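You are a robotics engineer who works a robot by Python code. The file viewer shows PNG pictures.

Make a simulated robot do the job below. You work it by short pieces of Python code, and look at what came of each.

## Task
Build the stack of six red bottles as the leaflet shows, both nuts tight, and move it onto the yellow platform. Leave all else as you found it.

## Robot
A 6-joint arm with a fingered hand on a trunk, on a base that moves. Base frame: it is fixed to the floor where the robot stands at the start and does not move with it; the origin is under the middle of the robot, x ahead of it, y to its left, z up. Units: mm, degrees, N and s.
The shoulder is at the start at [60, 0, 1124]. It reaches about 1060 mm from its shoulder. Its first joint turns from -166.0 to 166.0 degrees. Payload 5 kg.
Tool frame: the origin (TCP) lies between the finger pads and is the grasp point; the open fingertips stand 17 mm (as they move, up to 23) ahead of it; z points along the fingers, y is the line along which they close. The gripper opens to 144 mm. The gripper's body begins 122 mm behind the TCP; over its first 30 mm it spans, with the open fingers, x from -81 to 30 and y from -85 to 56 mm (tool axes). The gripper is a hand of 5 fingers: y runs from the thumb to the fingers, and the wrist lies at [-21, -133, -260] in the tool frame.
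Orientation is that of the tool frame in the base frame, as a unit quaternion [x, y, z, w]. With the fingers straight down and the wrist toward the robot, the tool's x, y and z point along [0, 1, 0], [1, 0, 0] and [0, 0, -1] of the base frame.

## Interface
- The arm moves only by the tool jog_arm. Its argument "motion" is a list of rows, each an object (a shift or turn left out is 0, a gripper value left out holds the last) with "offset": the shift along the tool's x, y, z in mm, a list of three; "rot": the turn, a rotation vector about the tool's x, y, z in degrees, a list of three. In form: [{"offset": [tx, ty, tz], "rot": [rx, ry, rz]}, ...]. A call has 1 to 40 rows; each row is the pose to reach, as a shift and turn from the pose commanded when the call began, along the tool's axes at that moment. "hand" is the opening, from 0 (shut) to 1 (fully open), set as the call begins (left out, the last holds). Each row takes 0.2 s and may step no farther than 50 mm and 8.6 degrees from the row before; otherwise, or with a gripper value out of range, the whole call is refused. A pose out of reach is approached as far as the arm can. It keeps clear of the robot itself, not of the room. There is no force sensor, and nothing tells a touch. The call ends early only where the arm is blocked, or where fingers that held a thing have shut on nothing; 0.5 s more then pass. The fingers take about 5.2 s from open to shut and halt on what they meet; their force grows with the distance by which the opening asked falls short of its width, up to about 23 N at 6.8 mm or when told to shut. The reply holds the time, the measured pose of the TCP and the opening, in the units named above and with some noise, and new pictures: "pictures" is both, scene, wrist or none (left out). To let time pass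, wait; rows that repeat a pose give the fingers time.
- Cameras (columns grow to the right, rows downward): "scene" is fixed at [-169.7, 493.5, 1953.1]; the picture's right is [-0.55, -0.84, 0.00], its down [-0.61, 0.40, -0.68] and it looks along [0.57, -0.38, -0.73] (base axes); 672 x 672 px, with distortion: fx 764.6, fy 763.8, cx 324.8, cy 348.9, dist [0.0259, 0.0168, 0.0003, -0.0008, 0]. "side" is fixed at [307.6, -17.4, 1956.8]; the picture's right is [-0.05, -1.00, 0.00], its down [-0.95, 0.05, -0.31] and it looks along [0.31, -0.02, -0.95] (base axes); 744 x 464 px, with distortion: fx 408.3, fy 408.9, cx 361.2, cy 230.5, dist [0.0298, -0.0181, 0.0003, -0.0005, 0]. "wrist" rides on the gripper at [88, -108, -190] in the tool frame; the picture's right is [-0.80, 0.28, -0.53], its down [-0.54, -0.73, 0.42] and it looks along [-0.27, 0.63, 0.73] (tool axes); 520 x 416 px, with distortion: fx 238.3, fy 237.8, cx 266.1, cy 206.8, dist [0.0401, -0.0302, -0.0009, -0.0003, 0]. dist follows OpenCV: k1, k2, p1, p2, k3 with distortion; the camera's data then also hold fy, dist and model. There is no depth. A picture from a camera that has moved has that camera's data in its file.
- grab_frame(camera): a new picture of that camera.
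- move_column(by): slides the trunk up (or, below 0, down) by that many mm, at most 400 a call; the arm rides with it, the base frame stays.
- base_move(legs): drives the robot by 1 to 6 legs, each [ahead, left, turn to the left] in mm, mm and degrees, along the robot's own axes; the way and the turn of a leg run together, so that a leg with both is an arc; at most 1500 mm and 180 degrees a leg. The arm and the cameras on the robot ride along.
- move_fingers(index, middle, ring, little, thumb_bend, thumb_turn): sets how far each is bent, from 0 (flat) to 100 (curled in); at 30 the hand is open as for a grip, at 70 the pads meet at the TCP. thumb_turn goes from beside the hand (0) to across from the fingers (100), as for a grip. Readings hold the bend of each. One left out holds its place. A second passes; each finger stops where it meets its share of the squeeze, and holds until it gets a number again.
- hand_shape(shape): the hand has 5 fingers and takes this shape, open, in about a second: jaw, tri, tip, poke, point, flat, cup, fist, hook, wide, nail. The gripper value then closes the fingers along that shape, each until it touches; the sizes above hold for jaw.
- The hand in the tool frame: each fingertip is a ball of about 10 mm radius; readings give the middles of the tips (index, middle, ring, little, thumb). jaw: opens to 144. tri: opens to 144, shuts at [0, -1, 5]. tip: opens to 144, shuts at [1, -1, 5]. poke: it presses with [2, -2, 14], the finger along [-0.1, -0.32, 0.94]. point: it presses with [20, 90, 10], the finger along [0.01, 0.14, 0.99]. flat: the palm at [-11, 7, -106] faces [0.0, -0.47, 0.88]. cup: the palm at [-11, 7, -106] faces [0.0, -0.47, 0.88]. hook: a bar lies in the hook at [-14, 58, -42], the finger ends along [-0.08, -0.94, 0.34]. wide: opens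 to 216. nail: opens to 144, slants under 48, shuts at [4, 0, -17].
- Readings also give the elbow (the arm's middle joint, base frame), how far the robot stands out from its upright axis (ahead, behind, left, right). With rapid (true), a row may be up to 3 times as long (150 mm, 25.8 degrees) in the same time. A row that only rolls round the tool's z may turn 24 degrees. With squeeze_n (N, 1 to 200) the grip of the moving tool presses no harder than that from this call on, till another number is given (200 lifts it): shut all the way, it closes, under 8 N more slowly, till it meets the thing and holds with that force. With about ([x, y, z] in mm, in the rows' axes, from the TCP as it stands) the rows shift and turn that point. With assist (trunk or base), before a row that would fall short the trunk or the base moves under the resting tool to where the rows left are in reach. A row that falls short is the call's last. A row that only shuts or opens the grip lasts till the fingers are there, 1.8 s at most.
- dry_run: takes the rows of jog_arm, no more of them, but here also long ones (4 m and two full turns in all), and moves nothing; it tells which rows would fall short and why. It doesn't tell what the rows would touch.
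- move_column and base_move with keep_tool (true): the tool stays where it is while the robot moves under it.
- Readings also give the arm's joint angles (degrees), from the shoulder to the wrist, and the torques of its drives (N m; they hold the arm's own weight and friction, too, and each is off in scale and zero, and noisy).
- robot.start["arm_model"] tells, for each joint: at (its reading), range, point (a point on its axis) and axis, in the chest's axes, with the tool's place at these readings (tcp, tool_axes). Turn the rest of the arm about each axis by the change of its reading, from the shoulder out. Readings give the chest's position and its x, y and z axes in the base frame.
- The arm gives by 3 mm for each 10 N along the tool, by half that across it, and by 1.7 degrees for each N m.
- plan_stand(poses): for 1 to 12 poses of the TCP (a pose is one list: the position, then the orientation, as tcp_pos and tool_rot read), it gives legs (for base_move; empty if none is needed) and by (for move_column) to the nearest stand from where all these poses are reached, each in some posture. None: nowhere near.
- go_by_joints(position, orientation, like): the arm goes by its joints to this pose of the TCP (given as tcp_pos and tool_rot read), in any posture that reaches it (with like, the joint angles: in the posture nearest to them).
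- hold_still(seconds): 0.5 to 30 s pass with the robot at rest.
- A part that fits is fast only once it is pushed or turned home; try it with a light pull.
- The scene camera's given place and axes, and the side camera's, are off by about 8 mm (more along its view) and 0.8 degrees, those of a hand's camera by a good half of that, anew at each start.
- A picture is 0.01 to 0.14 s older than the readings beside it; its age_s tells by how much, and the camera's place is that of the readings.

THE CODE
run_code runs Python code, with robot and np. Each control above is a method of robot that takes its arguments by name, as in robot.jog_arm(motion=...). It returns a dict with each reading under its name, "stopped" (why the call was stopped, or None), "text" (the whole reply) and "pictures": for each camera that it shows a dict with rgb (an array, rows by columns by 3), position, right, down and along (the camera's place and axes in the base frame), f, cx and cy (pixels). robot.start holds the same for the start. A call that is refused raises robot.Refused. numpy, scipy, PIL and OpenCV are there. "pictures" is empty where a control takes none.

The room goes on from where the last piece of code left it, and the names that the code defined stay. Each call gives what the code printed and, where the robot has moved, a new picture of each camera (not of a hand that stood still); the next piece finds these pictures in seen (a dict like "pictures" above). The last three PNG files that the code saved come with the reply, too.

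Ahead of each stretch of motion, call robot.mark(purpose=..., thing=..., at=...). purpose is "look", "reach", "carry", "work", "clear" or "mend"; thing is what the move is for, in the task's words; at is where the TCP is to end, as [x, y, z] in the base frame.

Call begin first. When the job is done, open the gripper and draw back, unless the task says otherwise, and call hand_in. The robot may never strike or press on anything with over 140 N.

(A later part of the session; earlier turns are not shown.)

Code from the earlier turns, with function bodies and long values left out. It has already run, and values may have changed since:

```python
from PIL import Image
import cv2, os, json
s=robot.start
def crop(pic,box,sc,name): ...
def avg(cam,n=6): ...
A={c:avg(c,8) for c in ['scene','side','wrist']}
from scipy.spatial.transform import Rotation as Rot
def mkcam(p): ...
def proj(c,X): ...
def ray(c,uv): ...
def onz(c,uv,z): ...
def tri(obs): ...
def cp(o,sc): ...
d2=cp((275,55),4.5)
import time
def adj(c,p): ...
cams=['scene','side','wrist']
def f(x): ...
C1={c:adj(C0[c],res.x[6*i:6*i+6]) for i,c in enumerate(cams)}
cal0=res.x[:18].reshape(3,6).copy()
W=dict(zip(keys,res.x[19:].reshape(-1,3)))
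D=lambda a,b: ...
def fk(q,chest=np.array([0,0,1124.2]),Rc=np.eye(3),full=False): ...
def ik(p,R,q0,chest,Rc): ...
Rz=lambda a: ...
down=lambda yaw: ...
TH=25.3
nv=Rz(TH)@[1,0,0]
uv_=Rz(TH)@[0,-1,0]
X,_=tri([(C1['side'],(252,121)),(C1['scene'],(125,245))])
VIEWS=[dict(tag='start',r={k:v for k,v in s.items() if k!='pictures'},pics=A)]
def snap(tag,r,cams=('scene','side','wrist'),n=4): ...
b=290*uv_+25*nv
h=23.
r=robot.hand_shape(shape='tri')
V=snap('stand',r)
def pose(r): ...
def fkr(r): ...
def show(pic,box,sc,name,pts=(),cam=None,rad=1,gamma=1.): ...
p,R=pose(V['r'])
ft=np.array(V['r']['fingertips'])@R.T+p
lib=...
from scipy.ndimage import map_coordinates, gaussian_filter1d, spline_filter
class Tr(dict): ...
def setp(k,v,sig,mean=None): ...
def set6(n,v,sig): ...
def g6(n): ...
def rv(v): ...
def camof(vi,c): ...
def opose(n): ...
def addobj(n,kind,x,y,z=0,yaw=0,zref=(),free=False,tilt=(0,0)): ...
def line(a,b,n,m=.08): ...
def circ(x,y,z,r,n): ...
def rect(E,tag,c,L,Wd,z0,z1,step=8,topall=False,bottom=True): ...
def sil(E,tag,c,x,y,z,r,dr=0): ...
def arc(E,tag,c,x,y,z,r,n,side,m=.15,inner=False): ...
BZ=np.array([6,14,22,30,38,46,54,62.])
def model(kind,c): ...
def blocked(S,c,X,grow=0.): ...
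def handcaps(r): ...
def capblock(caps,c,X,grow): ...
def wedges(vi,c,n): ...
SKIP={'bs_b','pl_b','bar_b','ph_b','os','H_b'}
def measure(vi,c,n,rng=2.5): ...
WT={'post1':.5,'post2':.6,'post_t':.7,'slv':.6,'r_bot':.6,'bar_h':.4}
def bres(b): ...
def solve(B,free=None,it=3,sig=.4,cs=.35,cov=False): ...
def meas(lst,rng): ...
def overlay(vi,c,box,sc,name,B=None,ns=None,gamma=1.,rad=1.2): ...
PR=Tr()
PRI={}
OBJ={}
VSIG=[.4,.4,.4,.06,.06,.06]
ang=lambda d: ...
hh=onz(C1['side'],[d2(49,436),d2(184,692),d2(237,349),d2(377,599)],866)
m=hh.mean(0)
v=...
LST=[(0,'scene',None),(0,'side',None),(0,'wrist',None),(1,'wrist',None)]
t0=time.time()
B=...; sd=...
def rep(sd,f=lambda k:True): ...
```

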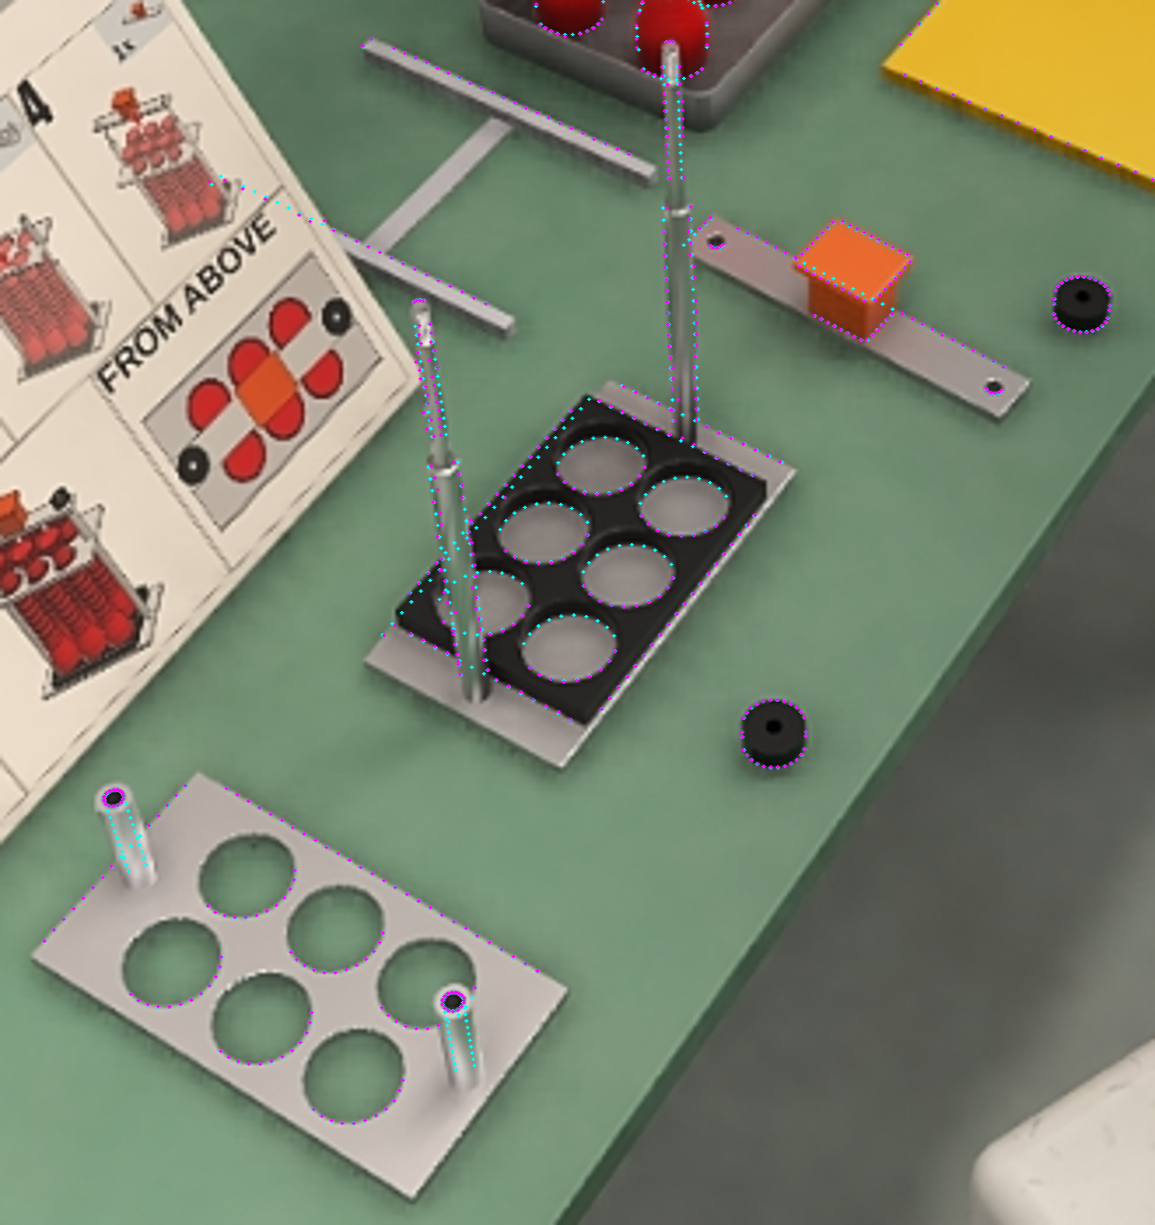

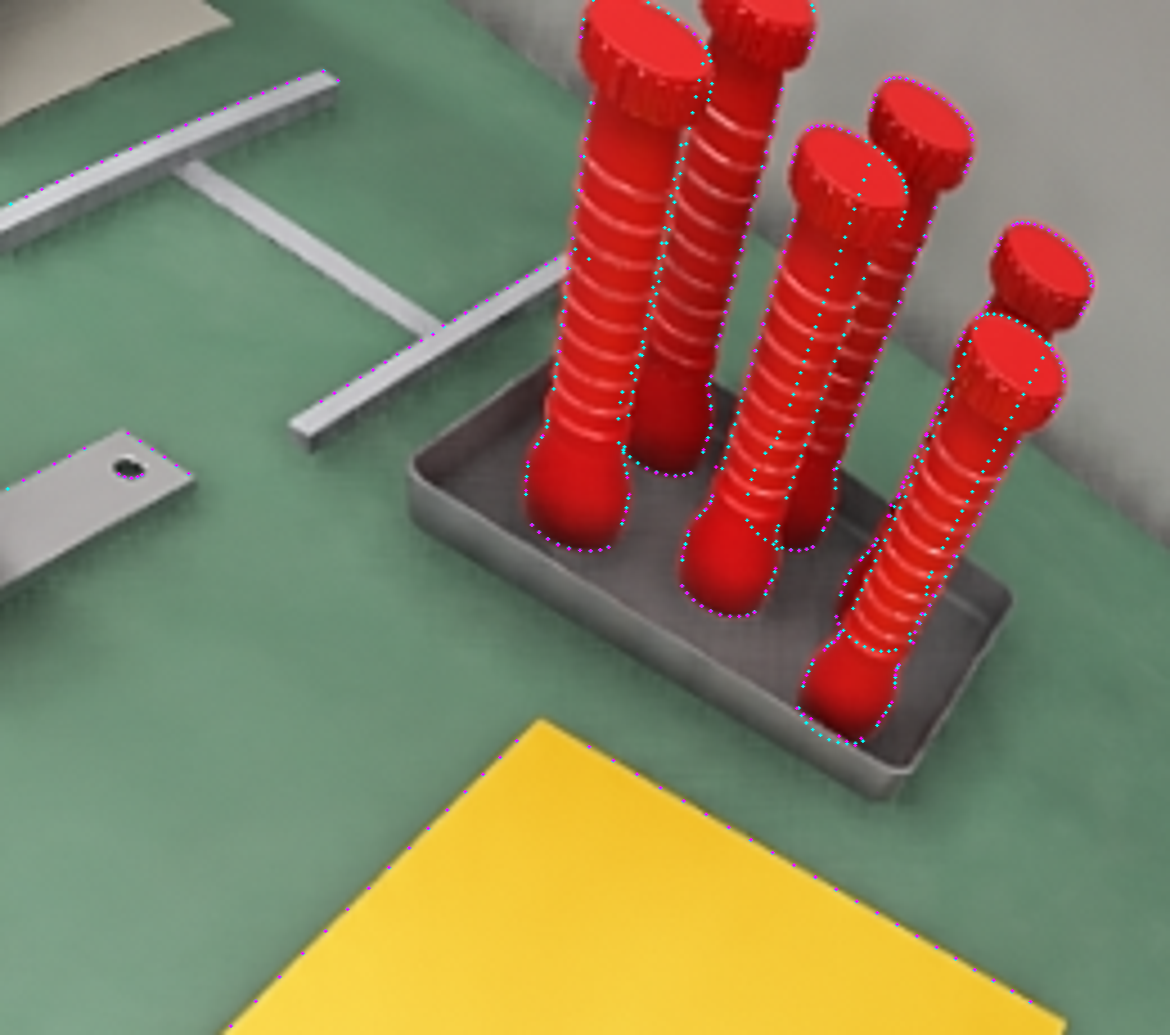

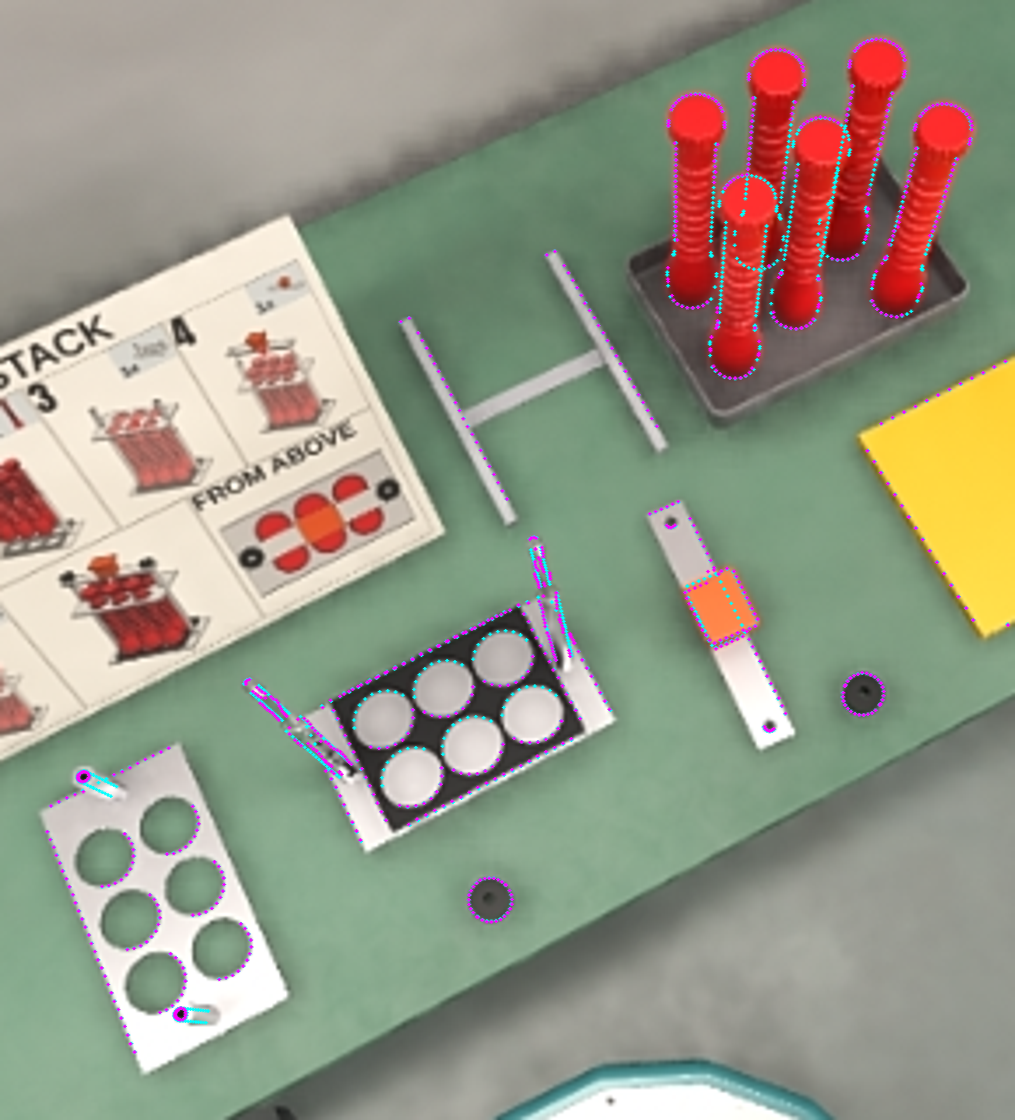

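```python
lib=open('lib.py').read()
lib=lib.replace("S=[('b',p['bkL']/2,p['bkW']/2,3,3.1)]","E=[(t,X,T,k&(abs(X[:,0])>92) if t=='bs' else k) for t,X,T,k in E]")
lib=lib.replace("    p=g6(n); o=OBJ[n];","    if OBJ[n]['kind']=='tips': return toolpose(OBJ[n]['vi'])\n    if 'held' in OBJ[n]:\n        pt,Rt=toolpose(OBJ[n]['vi']); p=g6(OBJ[n]['held']); return pt+Rt@p[:3], Rt@rv([p[3],p[4],0])@Rd@rv([0,0,p[5]])\n    p=g6(n); o=OBJ[n];")
lib=lib.replace("E,S=model(OBJ[n]['kind'],R.T@(cam['t']-t))","E,S=model(OBJ[n]['kind'],R.T@(cam['t']-t),OBJ[n])").replace("def model(kind,c):","def model(kind,c,ob=None):")
lib=lib.replace("    if kind=='H':","""    if kind=='tips':
        for i in (0,1):
            f=np.array(VIEWS[ob['vi']]['r']['fingertips'][i])+[0,0,p['tipdz']]; d=c-f; d/=np.linalg.norm(d); a=np.array([0,0,1.])-d*d[2]; a/=np.linalg.norm(a); b=np.cross(d,a); th=np.radians(np.linspace(-70,70,11))[:,None]
            E.append(('tip',f+p['tipr']*(a*np.cos(th)+b*np.sin(th)),b*np.cos(th)-a*np.sin(th),np.full(11,i==0 or np.linalg.norm(c)<400)))
    if kind=='H':""")
lib=lib.replace("    ok&=~capblock(caps,cam['t'],X,1.5*mmpx)","    ok&=~capblock(caps if OBJ[n]['kind']!='tips' else caps[8:],cam['t'],X,1.5*mmpx)").replace("tg[:3] in('nut','bk'","tg[:3] in('tip','nut','bk'")
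lib+=r'''
def toolpose(vi):
    v=VIEWS[vi]
    if 'c0' not in v['pics']['wrist']: v['pics']['wrist']['c0']=mkcam(v['pics']['wrist'])
    cc=v['pics']['wrist']['c0']
    if f'v{vi}.0' not in PR: set6(f'v{vi}',np.zeros(6),VSIG)
    p=g6(f'v{vi}'); t=cc['t']+cc['R']@p[:3]; R=cc['R']@rv(p[3:])@RCT.T
    return t-R@TCT,R
def addtips(vi): OBJ[f'tips{vi}']=dict(kind='tips',vi=vi); VIEWS[vi]['objs']=[n for n in VIEWS[vi]['objs'] if n[:4]!='tips']+[f'tips{vi}']
def camtool():
    T=[];Q=[]
    for v in VIEWS:
        p,R=pose(v['r']); c=mkcam(v['pics']['wrist']); T.append(R.T@(c['t']-p)); Q.append(R.T@c['R'])
    m=Rot.from_matrix(Q).mean()
    return np.mean(T,0),m.as_matrix(),np.array(T),np.degrees((Rot.from_matrix(Q)*m.inv()).as_rotvec())
'''
open('lib.py','w').write(lib); exec(lib)
TCT,RCT,_,_=camtool()
setp('slr',7.5,.3); setp('tipdz',0,.7); setp('tipr',9.5,1); setp('bias_tips',0,.1); setp('trayT',2,.5)
for vi in (0,1): addtips(vi)
LST=[(0,'scene',None),(0,'side',None),(0,'wrist',None),(1,'wrist',None),(1,'scene',['tips1']),(1,'side',['tips1'])]
for rng,cs in [(3,1.),(2,.5),(1.5,.35)]:
    B=meas(LST,rng); sd=solve(B,it=2,cs=cs); rr=np.concatenate([bres(b) for b in B]); print(len(rr),np.median(abs(rr)))
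rep(sd,lambda k:k[0]!='v')
for b in B:
    if b['n'][:4]=='tips': print(b['vi'],b['c'],bres(b))
p,R=toolpose(1); cs_=camof(1,'scene'); sp=cp((430,20),6)
def ontoolx(cam,p,R,uv,x):
    v=R.T@ray(cam,uv)[0]; o=R.T@(cam['t']-p); return o+v*(x-o[0])/v[0]
for nm,uv,x in [('ringPIP',(303,538),-37),('ringDIP',(410,585),-37),('idxMCP',(265,425),12),('idxPIP',(170,585),12),('midPIP',(130,500),-13),('midDIP',(115,615),-13),('thIP',(575,775),0),('thMCP',(560,630),0),('thend',(590,880),0),('thbase',(530,425),0)]: print(nm,ontoolx(cs_,p,R,sp(*uv),x))
```

```text
3119 0.10885637432083149
3089 0.09648876426388757
2984 0.08773051095950644
H.0 865.62±4.61; H.1 70.89±2.43; H.5 25.10±0.14; HH 7.79±0.52; HL 205.30±9.70; HS 139.85±0.34; HW 9.36±0.83; b1.0 883.83±0.99; b1.1 -102.68±0.92; b2.0 928.60±0.99; b2.1 -158.36±0.87; b3.0 935.94±0.94; b3.1 -246.35±0.76; b4.0 953.31±1.10; b4.1 -70.17±1.03; b5.0 988.11±1.10; b5.1 -130.52±0.97; b6.0 993.41±1.06; b6.1 -204.39±0.88; bH 236.04±0.68; baL 215.35±1.02; baT 3.54±0.46; baW 31.03±0.59; bah 4.69±0.46; bar.0 646.50±0.88; bar.1 -75.54±0.88; bar.5 21.50±0.14; base.0 577.50±1.18; base.1 134.13±1.28; base.5 -64.46±0.13; bias_H 0.04±0.14; bias_bar 0.15±0.10; bias_base -0.15±0.10; bias_bottle 0.00±0.08; bias_nut 0.02±0.11; bias_plate -0.19±0.10; bias_tips 0.01±0.10; bias_yellow 0.13±0.10; bkH 16.08±0.49; bkL 166.75±0.71; bkW 115.34±0.64; br0 20.81±0.58; br1 21.17±0.26; br2 21.51±0.48; br3 20.80±0.34; br4 18.31±0.64; br5 16.18±0.53; br6 15.27±0.78; br7 16.07±0.80; brb 21.36±0.47; brc 20.29±0.19; brn 14.73±0.18; brt 18.80±0.23; bsL 216.12±0.75; bsT 3.00±0.43; bsW 113.00±5.00; cam_scene.0 1.21±2.50; cam_scene.1 2.56±1.49; cam_scene.2 -9.31±3.10; cam_scene.3 -0.09±0.05; cam_scene.4 0.38±0.08; cam_scene.5 -0.35±0.08; cam_side.0 -1.27±1.43; cam_side.1 -5.04±1.46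; cam_side.2 -0.40±2.08; cam_side.3 -0.35±0.07; cam_side.4 0.15±0.06; cam_side.5 -0.06±0.10; cam_wrist.0 -2.44±0.60; cam_wrist.1 -1.79±0.56; cam_wrist.2 -11.14±1.10; cam_wrist.3 -0.51±0.08; cam_wrist.4 0.27±0.07; cam_wrist.5 0.03±0.09; nH 12.38±0.51; nr 15.43±0.26; nut1.0 580.39±0.78; nut1.1 -185.37±0.72; nut2.0 435.70±1.22; nut2.1 110.77±1.31; orH 45.95±0.39; orL 51.13±0.57; orW 40.96±0.44; osL 36.93±0.90; osW 27.29±0.94; pH 285.29±1.02; phr 21.65±0.26; pitch 52.07±0.13; pkr 24.02±0.29; plL 217.42±0.84; plT 3.04±0.42; plW 115.31±0.60; plate.0 447.24±1.61; plate.1 357.92±1.76; plate.5 25.06±0.13; pr1 6.75±0.29; pr2 3.20±0.28; prt 2.99±0.29; slH 68.79±0.55; slh 3.78±0.22; slr 6.42±0.25; span 187.88±0.47; tipdz 0.16±0.68; tipr 9.53±0.28; trayT 1.06±0.43; yH 7.26±0.43; yL 279.08±0.84; yW 199.21±0.71; yellow.0 771.69±0.74; yellow.1 -370.51±0.50; yellow.5 -64.93±0.12; zt 852.88±1.28
0 scene [-0.4  -0.61 -0.55 -0.43 -0.44 -0.34 -0.07  0.15  0.26  0.3   0.3 ]
0 side [-0.81 -0.46 -0.    0.15  0.26  0.35  0.4   0.04 -0.76 -1.15]
0 wrist [ 0.22  0.13  0.08  0.12  0.16  0.16  0.29  0.47  0.48  0.5   0.44  0.1  -0.22 -0.07 -0.05 -0.07 -0.18 -0.17 -0.13  0.05  0.01  0.09]
1 wrist [ 0.16  0.19  0.16  0.13  0.13  0.06 -0.06 -0.11 -0.02 -0.04 -0.2  -0.14 -0.56 -0.54 -0.54 -0.45 -0.46 -0.45 -0.47 -0.28 -0.06 -0.12]
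1 scene [0.43 0.44 0.37 0.36 0.24]
1 side [-0.53 -0.16 -0.1   0.05  0.17  0.16  0.09  0.02 -0.17 -0.31 -0.33]
ringPIP [-37.    42.64 -45.73]
ringDIP [-37.     3.85 -41.36]
idxMCP [  12.     42.77 -106.86]
idxPIP [ 12.    66.02 -44.79]
midPIP [-13.    94.53 -54.11]
midDIP [-13.    94.05 -12.8 ]
thIP [ -0.   -74.42 -18.08]
thMCP [  0.   -59.42 -64.05]
thend [  0.   -86.96  15.92]
thbase [   0.    -36.49 -125.19]
at 3 s; pictures: none, as the robot has not moved
```

```python
mot=r'''
from scipy.spatial.transform import Slerp
UN=lambda u,n,z:u*uv_+n*nv+np.array([0,0,z])
toun=lambda X:np.array([X@uv_,X@nv,X[2]])
def path(wps,v=42.,w=7.5,blend=25.,start=None,acc=18.):
    st=start or CMD
    Ps=[st[0]]+[np.array(a[0],float) for a in wps]; Rs=[st[1]]+[a[1] for a in wps]; vs=[a[2] if len(a)>2 else v for a in wps]
    dP=[];dR=[];dv=[]
    seg=[max(np.linalg.norm(Ps[i+1]-Ps[i]),np.degrees(Rot.from_matrix(Rs[i].T@Rs[i+1]).magnitude())*2,1e-3) for i in range(len(wps))]
    cum=np.r_[0,np.cumsum(seg)]; ss=np.linspace(0,cum[-1],max(int(cum[-1]*2),20))
    lin=lambda s_:np.stack([np.interp(s_,cum,np.array(Ps)[:,k]) for k in range(3)],-1)
    PP=lin(ss)
    for i in range(1,len(wps)):
        b=min(wps[i-1][3] if len(wps[i-1])>3 else blend,seg[i-1]/2,seg[i]/2); m=abs(ss-cum[i])<b
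        if b>0: t=((ss[m]-cum[i]+b)/(2*b))[:,None]; PP[m]=(1-t)**2*lin(cum[i]-b)+2*t*(1-t)*Ps[i]+t*t*lin(cum[i]+b)
    RR=Slerp(cum,Rot.from_matrix(Rs))(np.clip(ss,0,cum[-1]))
    dl=np.linalg.norm(np.diff(PP,axis=0),axis=1); da=np.degrees((RR[:-1].inv()*RR[1:]).magnitude())
    vl=np.array(vs)[np.clip(np.searchsorted(cum,(ss[1:]+ss[:-1])/2)-1,0,len(wps)-1)].astype(float)
    de=np.maximum(np.maximum(dl,da*v/w),1e-6); vl=de/np.maximum(np.maximum(dl/vl,da/w),1e-9)
    vv=np.minimum(np.r_[0,vl],np.r_[vl,0])
    for i in range(1,len(vv)): vv[i]=min(vv[i],np.sqrt(vv[i-1]**2+2*acc*de[i-1]))
    for i in range(len(vv)-2,-1,-1): vv[i]=min(vv[i],np.sqrt(vv[i+1]**2+2*acc*de[i]))
    T=np.r_[0,np.cumsum(2*de/(vv[1:]+vv[:-1]))]; n=max(1,int(np.ceil(T[-1]))); si=np.interp(np.arange(1,n+1)*T[-1]/n,T,ss)
    Po=np.stack([np.interp(si,ss,PP[:,k]) for k in range(3)],-1); Ro=Slerp(cum,Rot.from_matrix(Rs))(np.clip(si,0,cum[-1])).as_matrix()
    return list(zip(Po,Ro))
def rows(ps):
    p0,R0=CMD
    return [dict(offset=[round(float(x),3) for x in R0.T@(p-p0)],rot=[round(float(x),3) for x in np.degrees(Rot.from_matrix(R0.T@R).as_rotvec())]) for p,R in ps]
def st(r):
    p,R=pose(r); print('t',r['time_s'],'stop',r['stopped'],'tcp',p,'err',p-CMD[0],np.degrees(Rot.from_matrix(R@CMD[1].T).as_rotvec()),'gap',r['finger_gap'],'\n tips',r['fingertips'],'\n q',r['joint angles'],'tq',r['joint torques'],'chest z',r['chest position'][2])
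    ex=[l for l in r['text'].split('\n') if l.split(':')[0] not in r]
    if ex: print(ex)
def run(ps,quiet=False,**kw):
    global CMD,LAST
    for i in range(0,len(ps),40):
        ch=ps[i:i+40]; r=robot.jog_arm(motion=rows(ch),**kw); LAST=r
        CMD=ch[-1] if not r['stopped'] else pose(r)
        LOG.append((CMD,{k:v for k,v in r.items() if k!='pictures'}))
        if r['stopped']: print('STOPPED',r['stopped']); break
    if not quiet or r['stopped']: st(r)
    return r
def go(wps,v=42.,w=7.5,blend=25.,hold=0,acc=18.,**kw):
    ps=path(wps,v,w,blend,acc=acc); return run(ps+[ps[-1]]*hold,**kw)
def look(tag,objs,n=4):
    v=snap(tag,LAST,n=n); v['objs']=list(objs); v['cmd']=CMD; vi=len(VIEWS)-1; addtips(vi); return vi
'''
open('mot.py','w').write(mot); exec(mot)
LOG=[]; p,R=toolpose(1); CMD=(np.array([740.85,-497.25,1139.05]),down(23.25)); print(p,np.degrees(Rot.from_matrix(R@CMD[1].T).as_rotvec()))
STATIC=['b1','b2','b3','b4','b5','b6','base','plate','bar','yellow','nut1','nut2','H']
def captop(n): t,R=opose(n); return t+R[:,2]*PR['bH']
g=captop('b1'); print(g)
robot.mark(purpose='reach',thing='first red bottle',at=[float(x) for x in g-[0,0,4]])
r=go([(g+[0,0,42],down(TH+5))],v=36,hand=50/144)
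vi=look('over b1',STATIC)
```

```text
[ 740.89 -496.8  1139.3 ] [ 0.03  0.09 -0.01]
[ 883.83 -102.68 1089.98]
t 7.1 stop None tcp [ 883.2 -100.6 1132.6] err [-0.63  2.08  0.62] [-0.16 -0.04 -0.14] gap 50.2 
 tips [[12.2, 34.9, 6.2], [-12.2, 34.9, 5.4], [-35.3, -9.8, -78.0], [-50.9, -12.1, -87.9], [0.4, -35.4, 4.0]] 
 q [19.1, 21.5, 0.0, 80.2, 7.0, 53.9, -50.6] tq [-2.58, -28.95, 0.79, -16.2, 1.9, -1.17, -0.07] chest z 1123.6
at 7 s; pictures: scene, wrist, side
```

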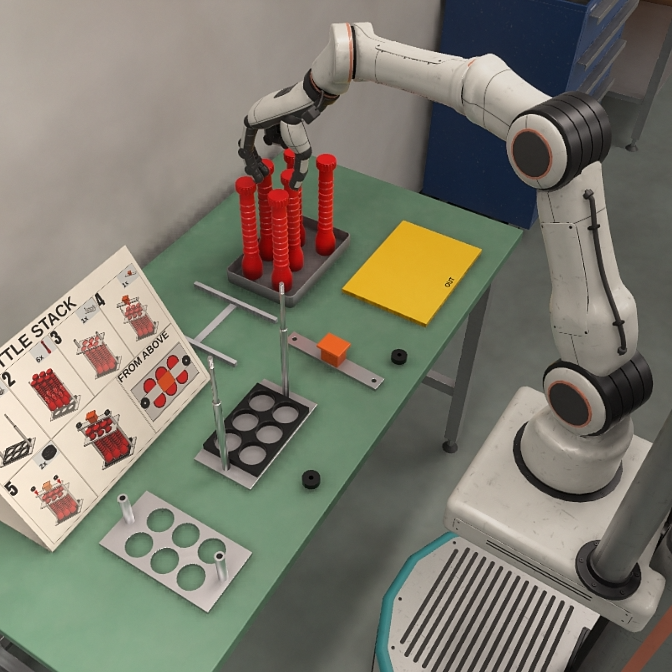

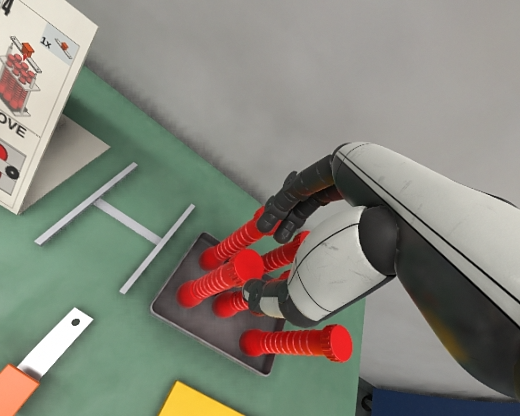

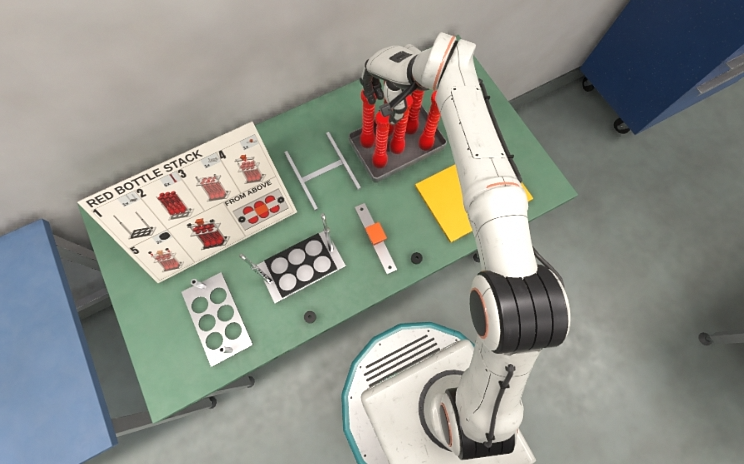

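```python
LST+=[(2,'wrist',None),(2,'scene',['tips2'])]
def full(steps=[(3,1.),(2,.5),(1.5,.35)]):
    global B,sd
    for rng,cs in steps:
        B=meas(LST,rng); sd=solve(B,it=2,cs=cs); rr=np.concatenate([bres(b) for b in B])
    print(len(rr),np.median(abs(rr)))
full()
rep(sd,lambda k:k[:3] in('cam','b1.','zt','bH','spa','bas','tip') or k[0]=='v')
print(camtool()[2:]); print(toolpose(2)[0])
overlay(2,'wrist',(130,150,370,400),4.5,'a.png',B,gamma=.7); overlay(2,'scene',(220,70,350,230),7,'b.png',B,gamma=.7);
```

```text
3286 0.0975717622959548
b1.0 883.86±0.65; b1.1 -102.86±0.43; bH 235.92±0.49; base.0 577.92±0.73; base.1 133.55±0.62; base.5 -64.47±0.10; cam_scene.0 2.01±1.68; cam_scene.1 1.31±1.27; cam_scene.2 -8.23±1.71; cam_scene.3 -0.07±0.04; cam_scene.4 0.35±0.06; cam_scene.5 -0.32±0.05; cam_side.0 -0.52±1.11; cam_side.1 -4.25±1.29; cam_side.2 -0.43±1.29; cam_side.3 -0.26±0.06; cam_side.4 0.13±0.05; cam_side.5 -0.06±0.06; cam_wrist.0 -2.48±0.52; cam_wrist.1 -1.85±0.43; cam_wrist.2 -11.10±0.84; cam_wrist.3 -0.49±0.05; cam_wrist.4 0.29±0.06; cam_wrist.5 0.10±0.06; span 187.95±0.33; tipdz 0.18±0.68; tipr 9.53±0.24; v0.0 0.47±0.34; v0.1 -0.25±0.35; v0.2 0.12±0.33; v0.3 0.04±0.04; v0.4 -0.00±0.04; v0.5 -0.06±0.04; v1.0 0.06±0.33; v1.1 -0.41±0.33; v1.2 -0.92±0.31; v1.3 0.05±0.04; v1.4 0.02±0.04; v1.5 0.05±0.04; v2.0 -0.61±0.36; v2.1 0.51±0.36; v2.2 0.84±0.34; v2.3 -0.09±0.04; v2.4 -0.01±0.05; v2.5 0.02±0.04; zt 855.00±1.07
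(array([[  88.53, -109.2 , -188.15],
       [  87.89, -108.31, -188.12],
       [  87.8 , -109.36, -190.66]]), array([[ 0.03, -0.09,  0.03],
       [ 0.02,  0.08, -0.04],
       [-0.05,  0.01,  0.01]]))
[ 882.83 -101.44 1133.95]
at 7 s; pictures: a.png, b.png
```

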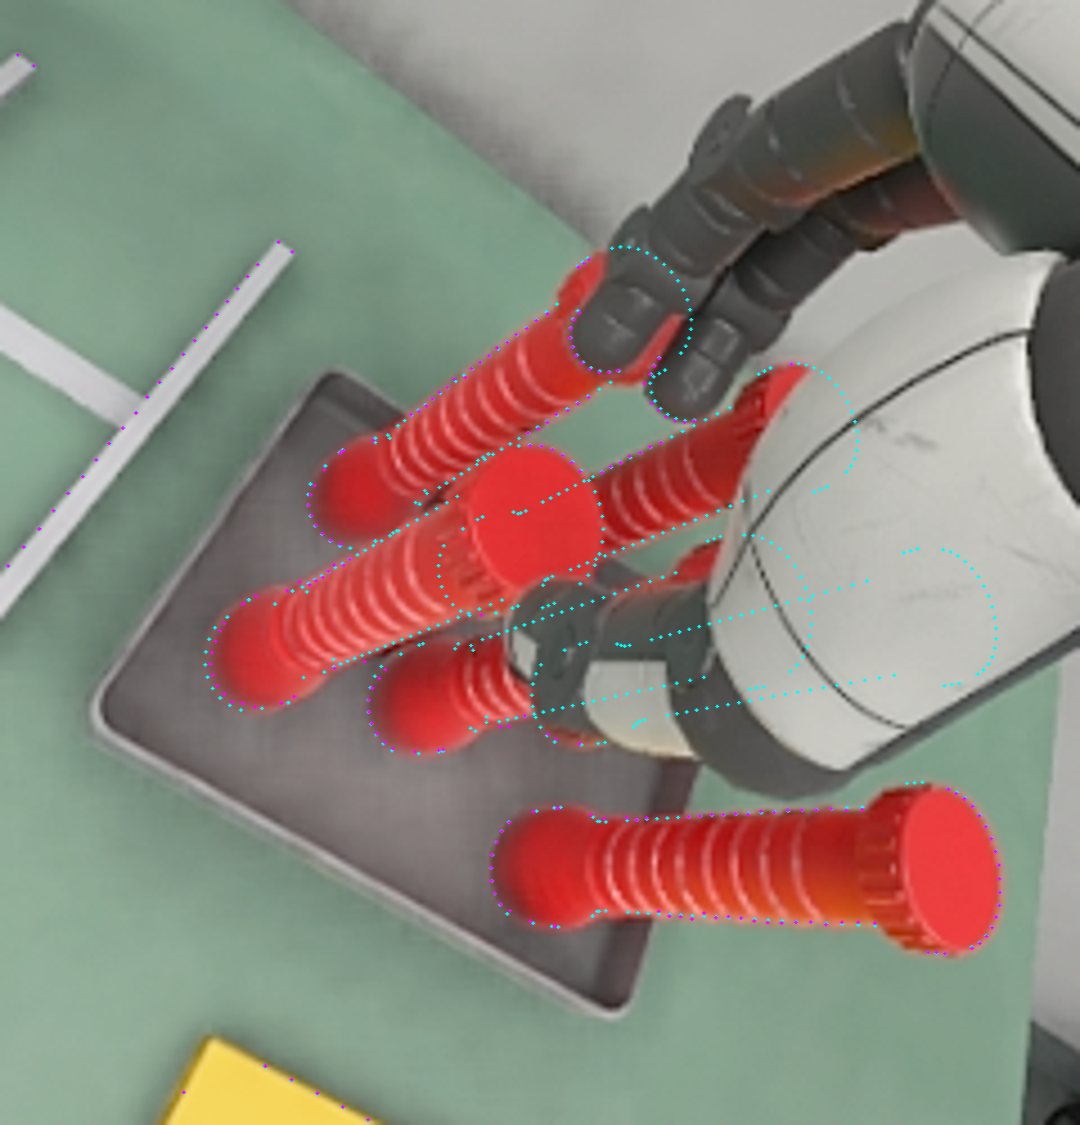

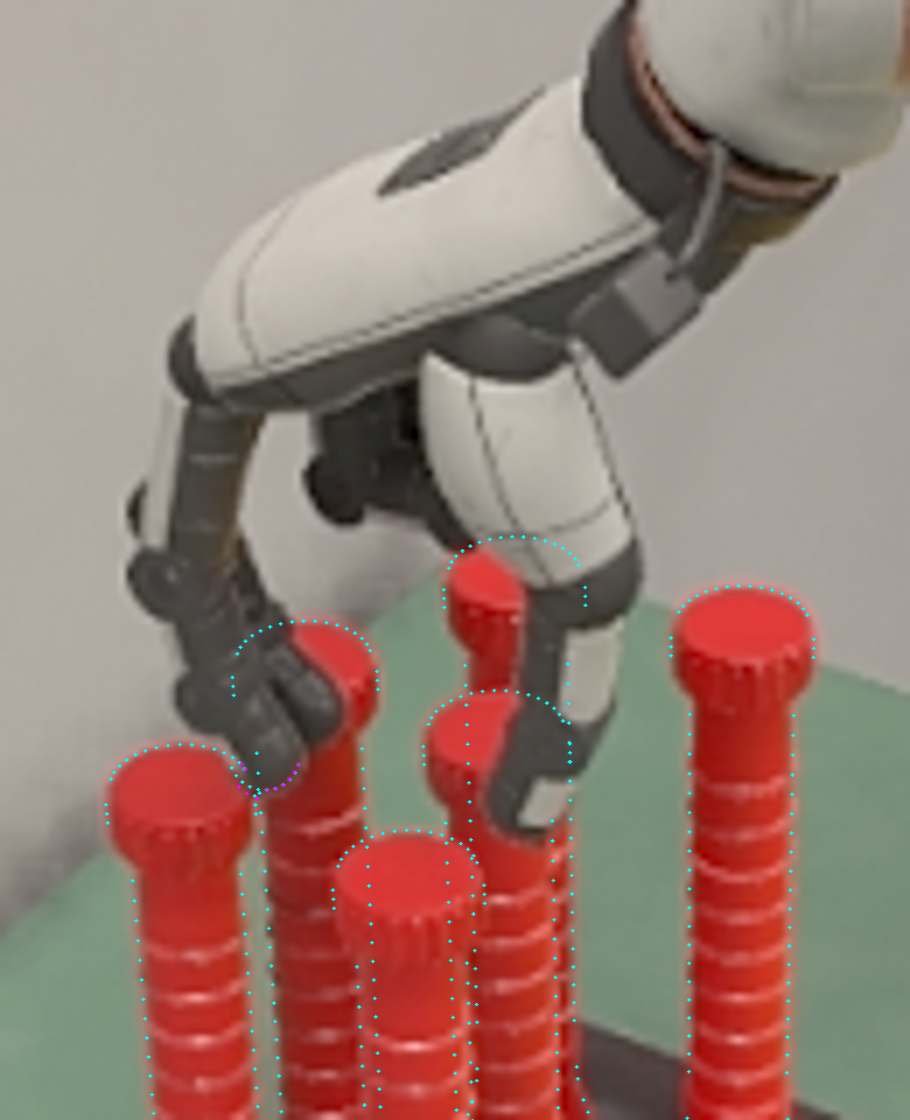

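```python
VSIG=[.7,.7,.7,.07,.07,.07]
for k in PR:
    if k[0]=='v': PRI[k]=(0,VSIG[int(k[-1])])
TCT,RCT,_,_=camtool(); full([(1.5,.35)])
g=captop('b1'); R=down(TH+5); off=toolpose(2)[0]-CMD[0]; print(g,off)
OFF=np.array([-.6,1.2,.6])
r=go([(g+[0,0,-4]-R[:,1]*1.2-OFF,R)],v=20)
r=run([CMD],hand=0,squeeze_n=12)
vi=look('grip b1',STATIC)
overlay(vi,'wrist',(130,150,370,400),4,'a.png',None,['b1',f'tips{vi}'],gamma=.7); overlay(vi,'scene',(230,130,330,230),8,'b.png',None,['b1',f'tips{vi}'],gamma=.7);
```

```text
3293 0.09598957878888215
[ 883.46 -102.97 1091.25] [-1.21  1.28  0.55]
t 8.3 stop None tcp [ 880.6 -103.2 1087.7] err [-2.42  1.57  1.05] [ 0.    0.   -0.14] gap 50.2 
 tips [[12.2, 34.9, 6.2], [-12.2, 34.9, 5.4], [-35.3, -9.8, -78.0], [-50.9, -12.1, -87.9], [0.4, -35.4, 4.0]] 
 q [19.3, 22.6, 0.0, 85.1, 11.5, 47.4, -52.4] tq [-3.02, -29.21, 1.11, -15.78, 1.87, -1.23, -0.04] chest z 1123.6
t 10.0 stop None tcp [ 880.6 -103.2 1087.8] err [-2.42  1.57  1.15] [-0.16 -0.04 -0.14] gap 33.4 
 tips [[13.4, 23.8, 5.3], [-11.9, 24.9, 5.2], [-35.0, -10.2, -84.8], [-50.9, -10.0, -93.8], [-0.1, -28.0, 4.4]] 
 q [19.3, 22.6, 0.0, 85.1, 11.5, 47.3, -52.3] tq [-2.79, -29.14, 0.88, -15.59, 1.92, -1.21, -0.04] chest z 1123.6
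at 10 s; pictures: scene, wrist, side, a.png, b.png
```

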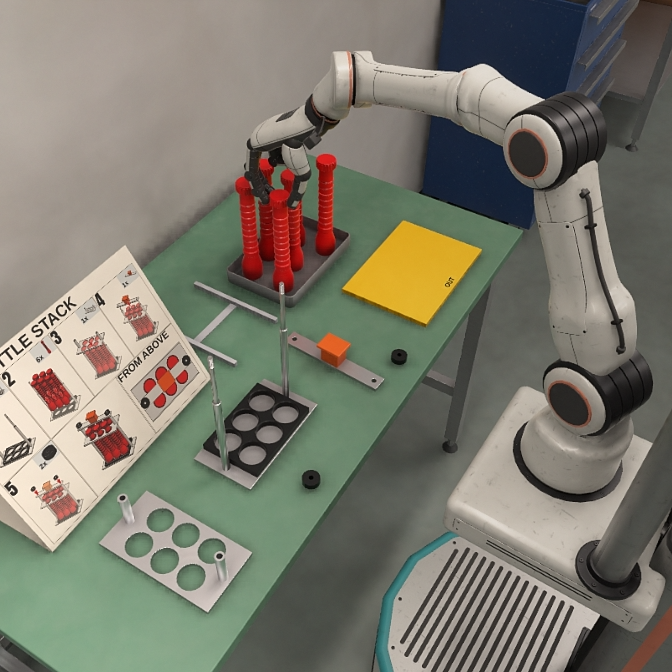

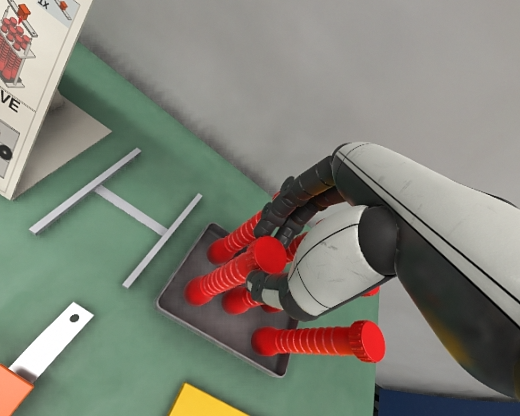

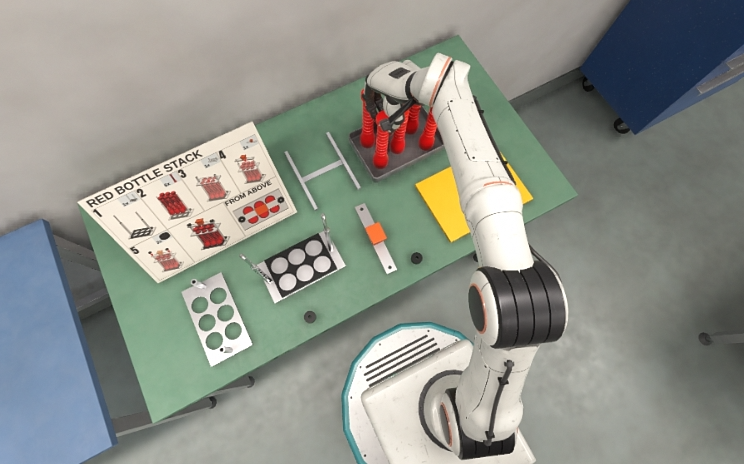

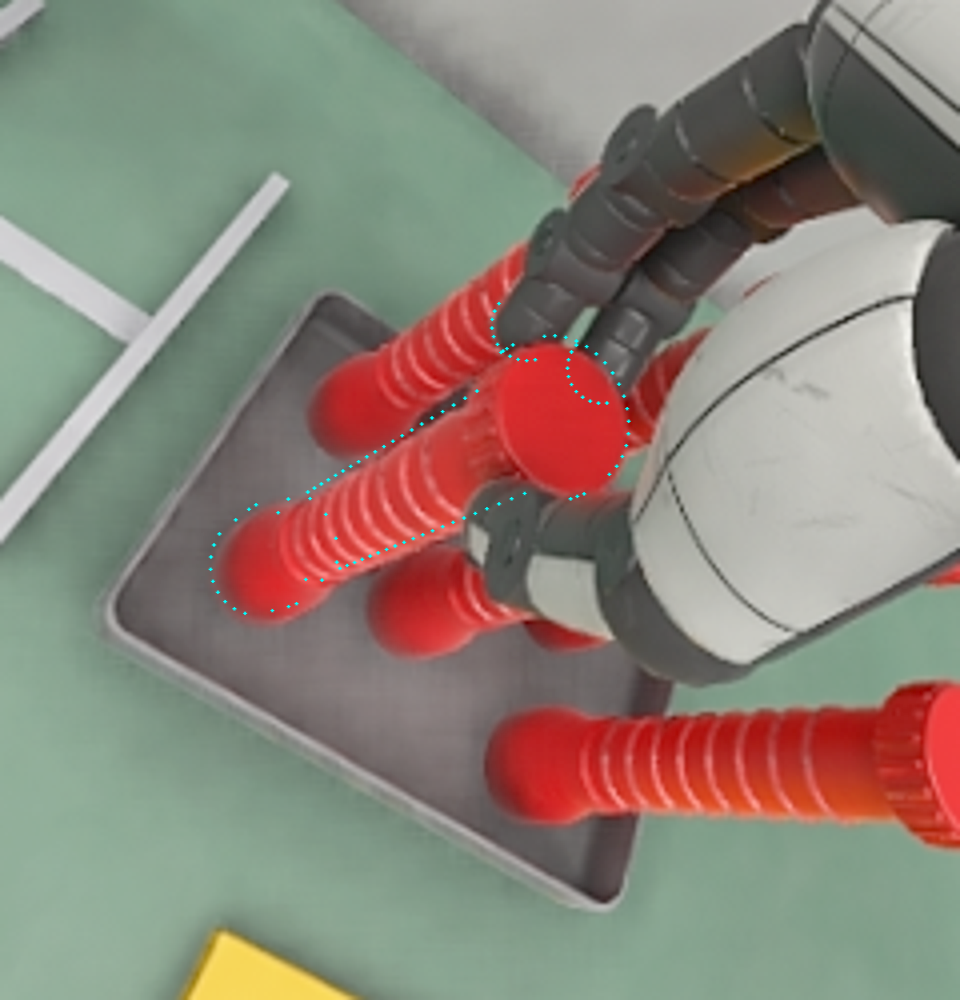

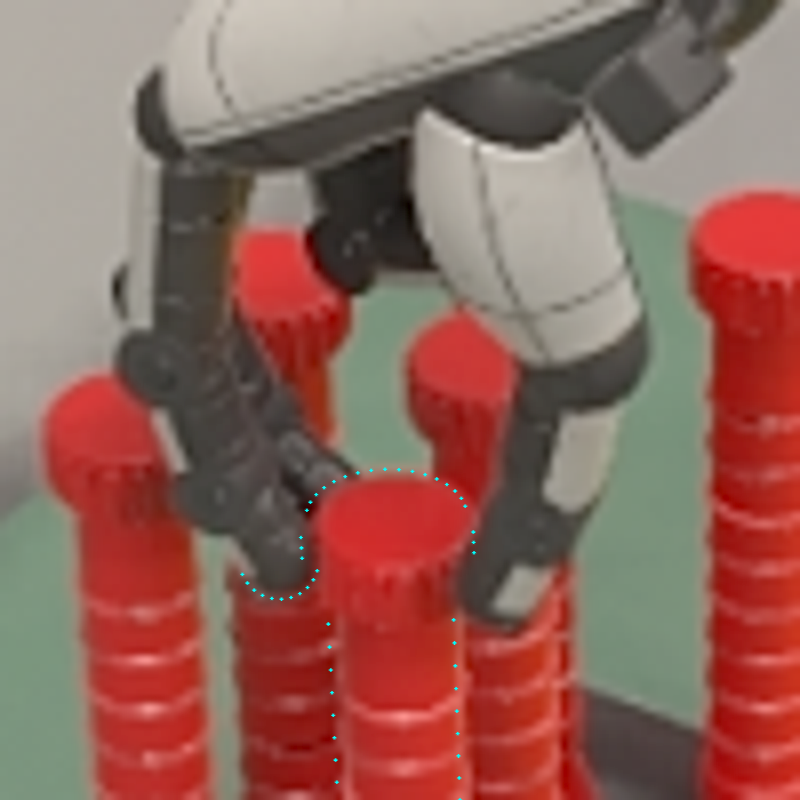

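```python
def addheld(n,kind,vi,init,key=None,sig=(6,6,6,4,4,4)):
    key=key or f'h{vi}'; nm=f'{n}@{vi}'; OBJ[nm]=dict(kind=kind,vi=vi,held=key); sig=list(sig)
    if kind in('bottle','nut'): sig[5]=0
    if key+'.0' not in PR: set6(key,init,sig)
    VIEWS[vi]['objs']=[m for m in VIEWS[vi]['objs'] if m not in(n,nm)]+[nm]; return nm
def local(vi,keys,lst,steps=[(6,2.),(3,1.),(2,.5),(1.5,.35)]):
    pre=tuple(k+'.' for k in keys)+(f'v{vi}.',)
    for rng,cs in steps:
        Bl=meas(lst,rng); s_=solve(Bl,free=lambda k:k.startswith(pre),it=2,cs=cs)
    print(' '.join(f"{b['c'][:2]}:{b['n']}:{len(b['i'])}/{np.median(abs(bres(b))):.2f}" for b in Bl)); rep(s_); return Bl
nm=addheld('b1','bottle',3,[0,0,232,0,0,0],sig=(15,15,6,4,4,0))
Bl=local(3,['h3'],[(3,'wrist',None),(3,'scene',[nm]),(3,'side',[nm])])
print(toolpose(3)[0]-CMD[0],opose(nm)[0],captop(nm),opose('b1')[0]); print(camtool()[2])
def pocket(i,j,z=0): t,R=opose('base'); return t+R@[i*PR['pitch'],j*PR['pitch']/2,PR['bsT']+z]
print(toun(pocket(1,1)),toun(pocket(-1,-1)))
STATIC.remove('b1')
pk=pocket(1,1); zc=CMD[0][2]+55; Rp=down(TH+17)
robot.mark(purpose='carry',thing='first red bottle',at=[float(x) for x in pk+[0,0,232]])
r=go([(np.r_[CMD[0][:2],zc],CMD[1],25,12),(UN(toun(pk)[0]+5,672,zc),Rp,40,40),(np.r_[pk[:2],zc],Rp,25,12),(pk+[0,0,232+24],Rp,15)],v=40)
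vi=look('b1 over pocket',STATIC); nm=addheld('b1','bottle',vi,g6('h3'),sig=(15,15,6,4,4,0))
Bl=local(vi,[f'h{vi}'],[(vi,'wrist',None),(vi,'scene',[nm]),(vi,'side',[nm])])
print(toolpose(vi)[0]-CMD[0],opose(nm)[0]-pk,captop(nm)-pk)
overlay(vi,'wrist',(110,190,350,400),4.5,'a.png',Bl,gamma=.7); overlay(vi,'scene',(190,230,340,490),4.5,'b.png',Bl,gamma=.7);
```

```text
wr:b2:13/0.18 wr:b3:71/0.19 wr:b4:27/0.15 wr:b6:3/0.07 wr:bar:34/0.14 wr:yellow:9/0.04 wr:H:48/0.05 wr:tips3:8/0.87 wr:b1@3:23/0.29 sc:b1@3:18/0.10 si:b1@3:19/0.26
h3.0 -3.06±0.55; h3.1 0.50±0.49; h3.2 232.88±1.30; h3.3 0.64±0.62; h3.4 -0.15±0.34; v3.0 -0.12±0.34; v3.1 -0.48±0.24; v3.2 -0.47±0.17; v3.3 -0.02±0.03; v3.4 -0.03±0.04; v3.5 0.04±0.03
[-1.08  1.56 -0.57] [ 883.59 -106.11  853.19] [ 885.87 -103.74 1088.75] [ 883.46 -102.97  855.66]
[[  88.53 -109.2  -188.15]
 [  87.89 -108.31 -188.12]
 [  87.8  -109.36 -190.66]
 [  86.79 -107.4  -187.06]]
[178.37 605.29 857.59] [ 74.69 552.89 857.59]
t 14.4 stop None tcp [ 621.8   97.6 1115.4] err [-1.66  0.19  1.81] [-0.01  0.26  0.31] gap 31.2 
 tips [[12.6, 23.4, 5.3], [-13.0, 26.0, 5.0], [-36.9, -6.5, -92.9], [-52.1, -8.0, -100.5], [0.7, -28.5, 4.2]] 
 q [-10.0, -5.9, 0.0, 115.9, 0.0, 39.4, -26.1] tq [-2.26, -17.03, 0.73, -16.1, 1.43, -1.8, -0.1] chest z 1124.7
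wr:b2:31/0.21 wr:b3:37/0.13 wr:b5:17/0.09 wr:b6:12/0.10 wr:base:281/0.14 wr:plate:99/0.10 wr:bar:66/0.13 wr:nut2:16/0.41 wr:tips4:8/0.10 wr:b1@4:49/0.48 sc:b1@4:68/0.22
h4.0 -1.64±0.36; h4.1 0.38±0.29; h4.2 231.71±0.48; h4.3 -0.32±0.13; h4.4 -0.44±0.13; v4.0 -0.49±0.21; v4.1 0.50±0.28; v4.2 0.35±0.16; v4.3 0.04±0.03; v4.4 -0.00±0.03; v4.5 -0.07±0.02
[-1.89  0.39  1.44] [-1.26 -0.99 25.72] [ -2.67  -0.11 261.3 ]
at 14 s; pictures: scene, wrist, side, a.png, b.png
```

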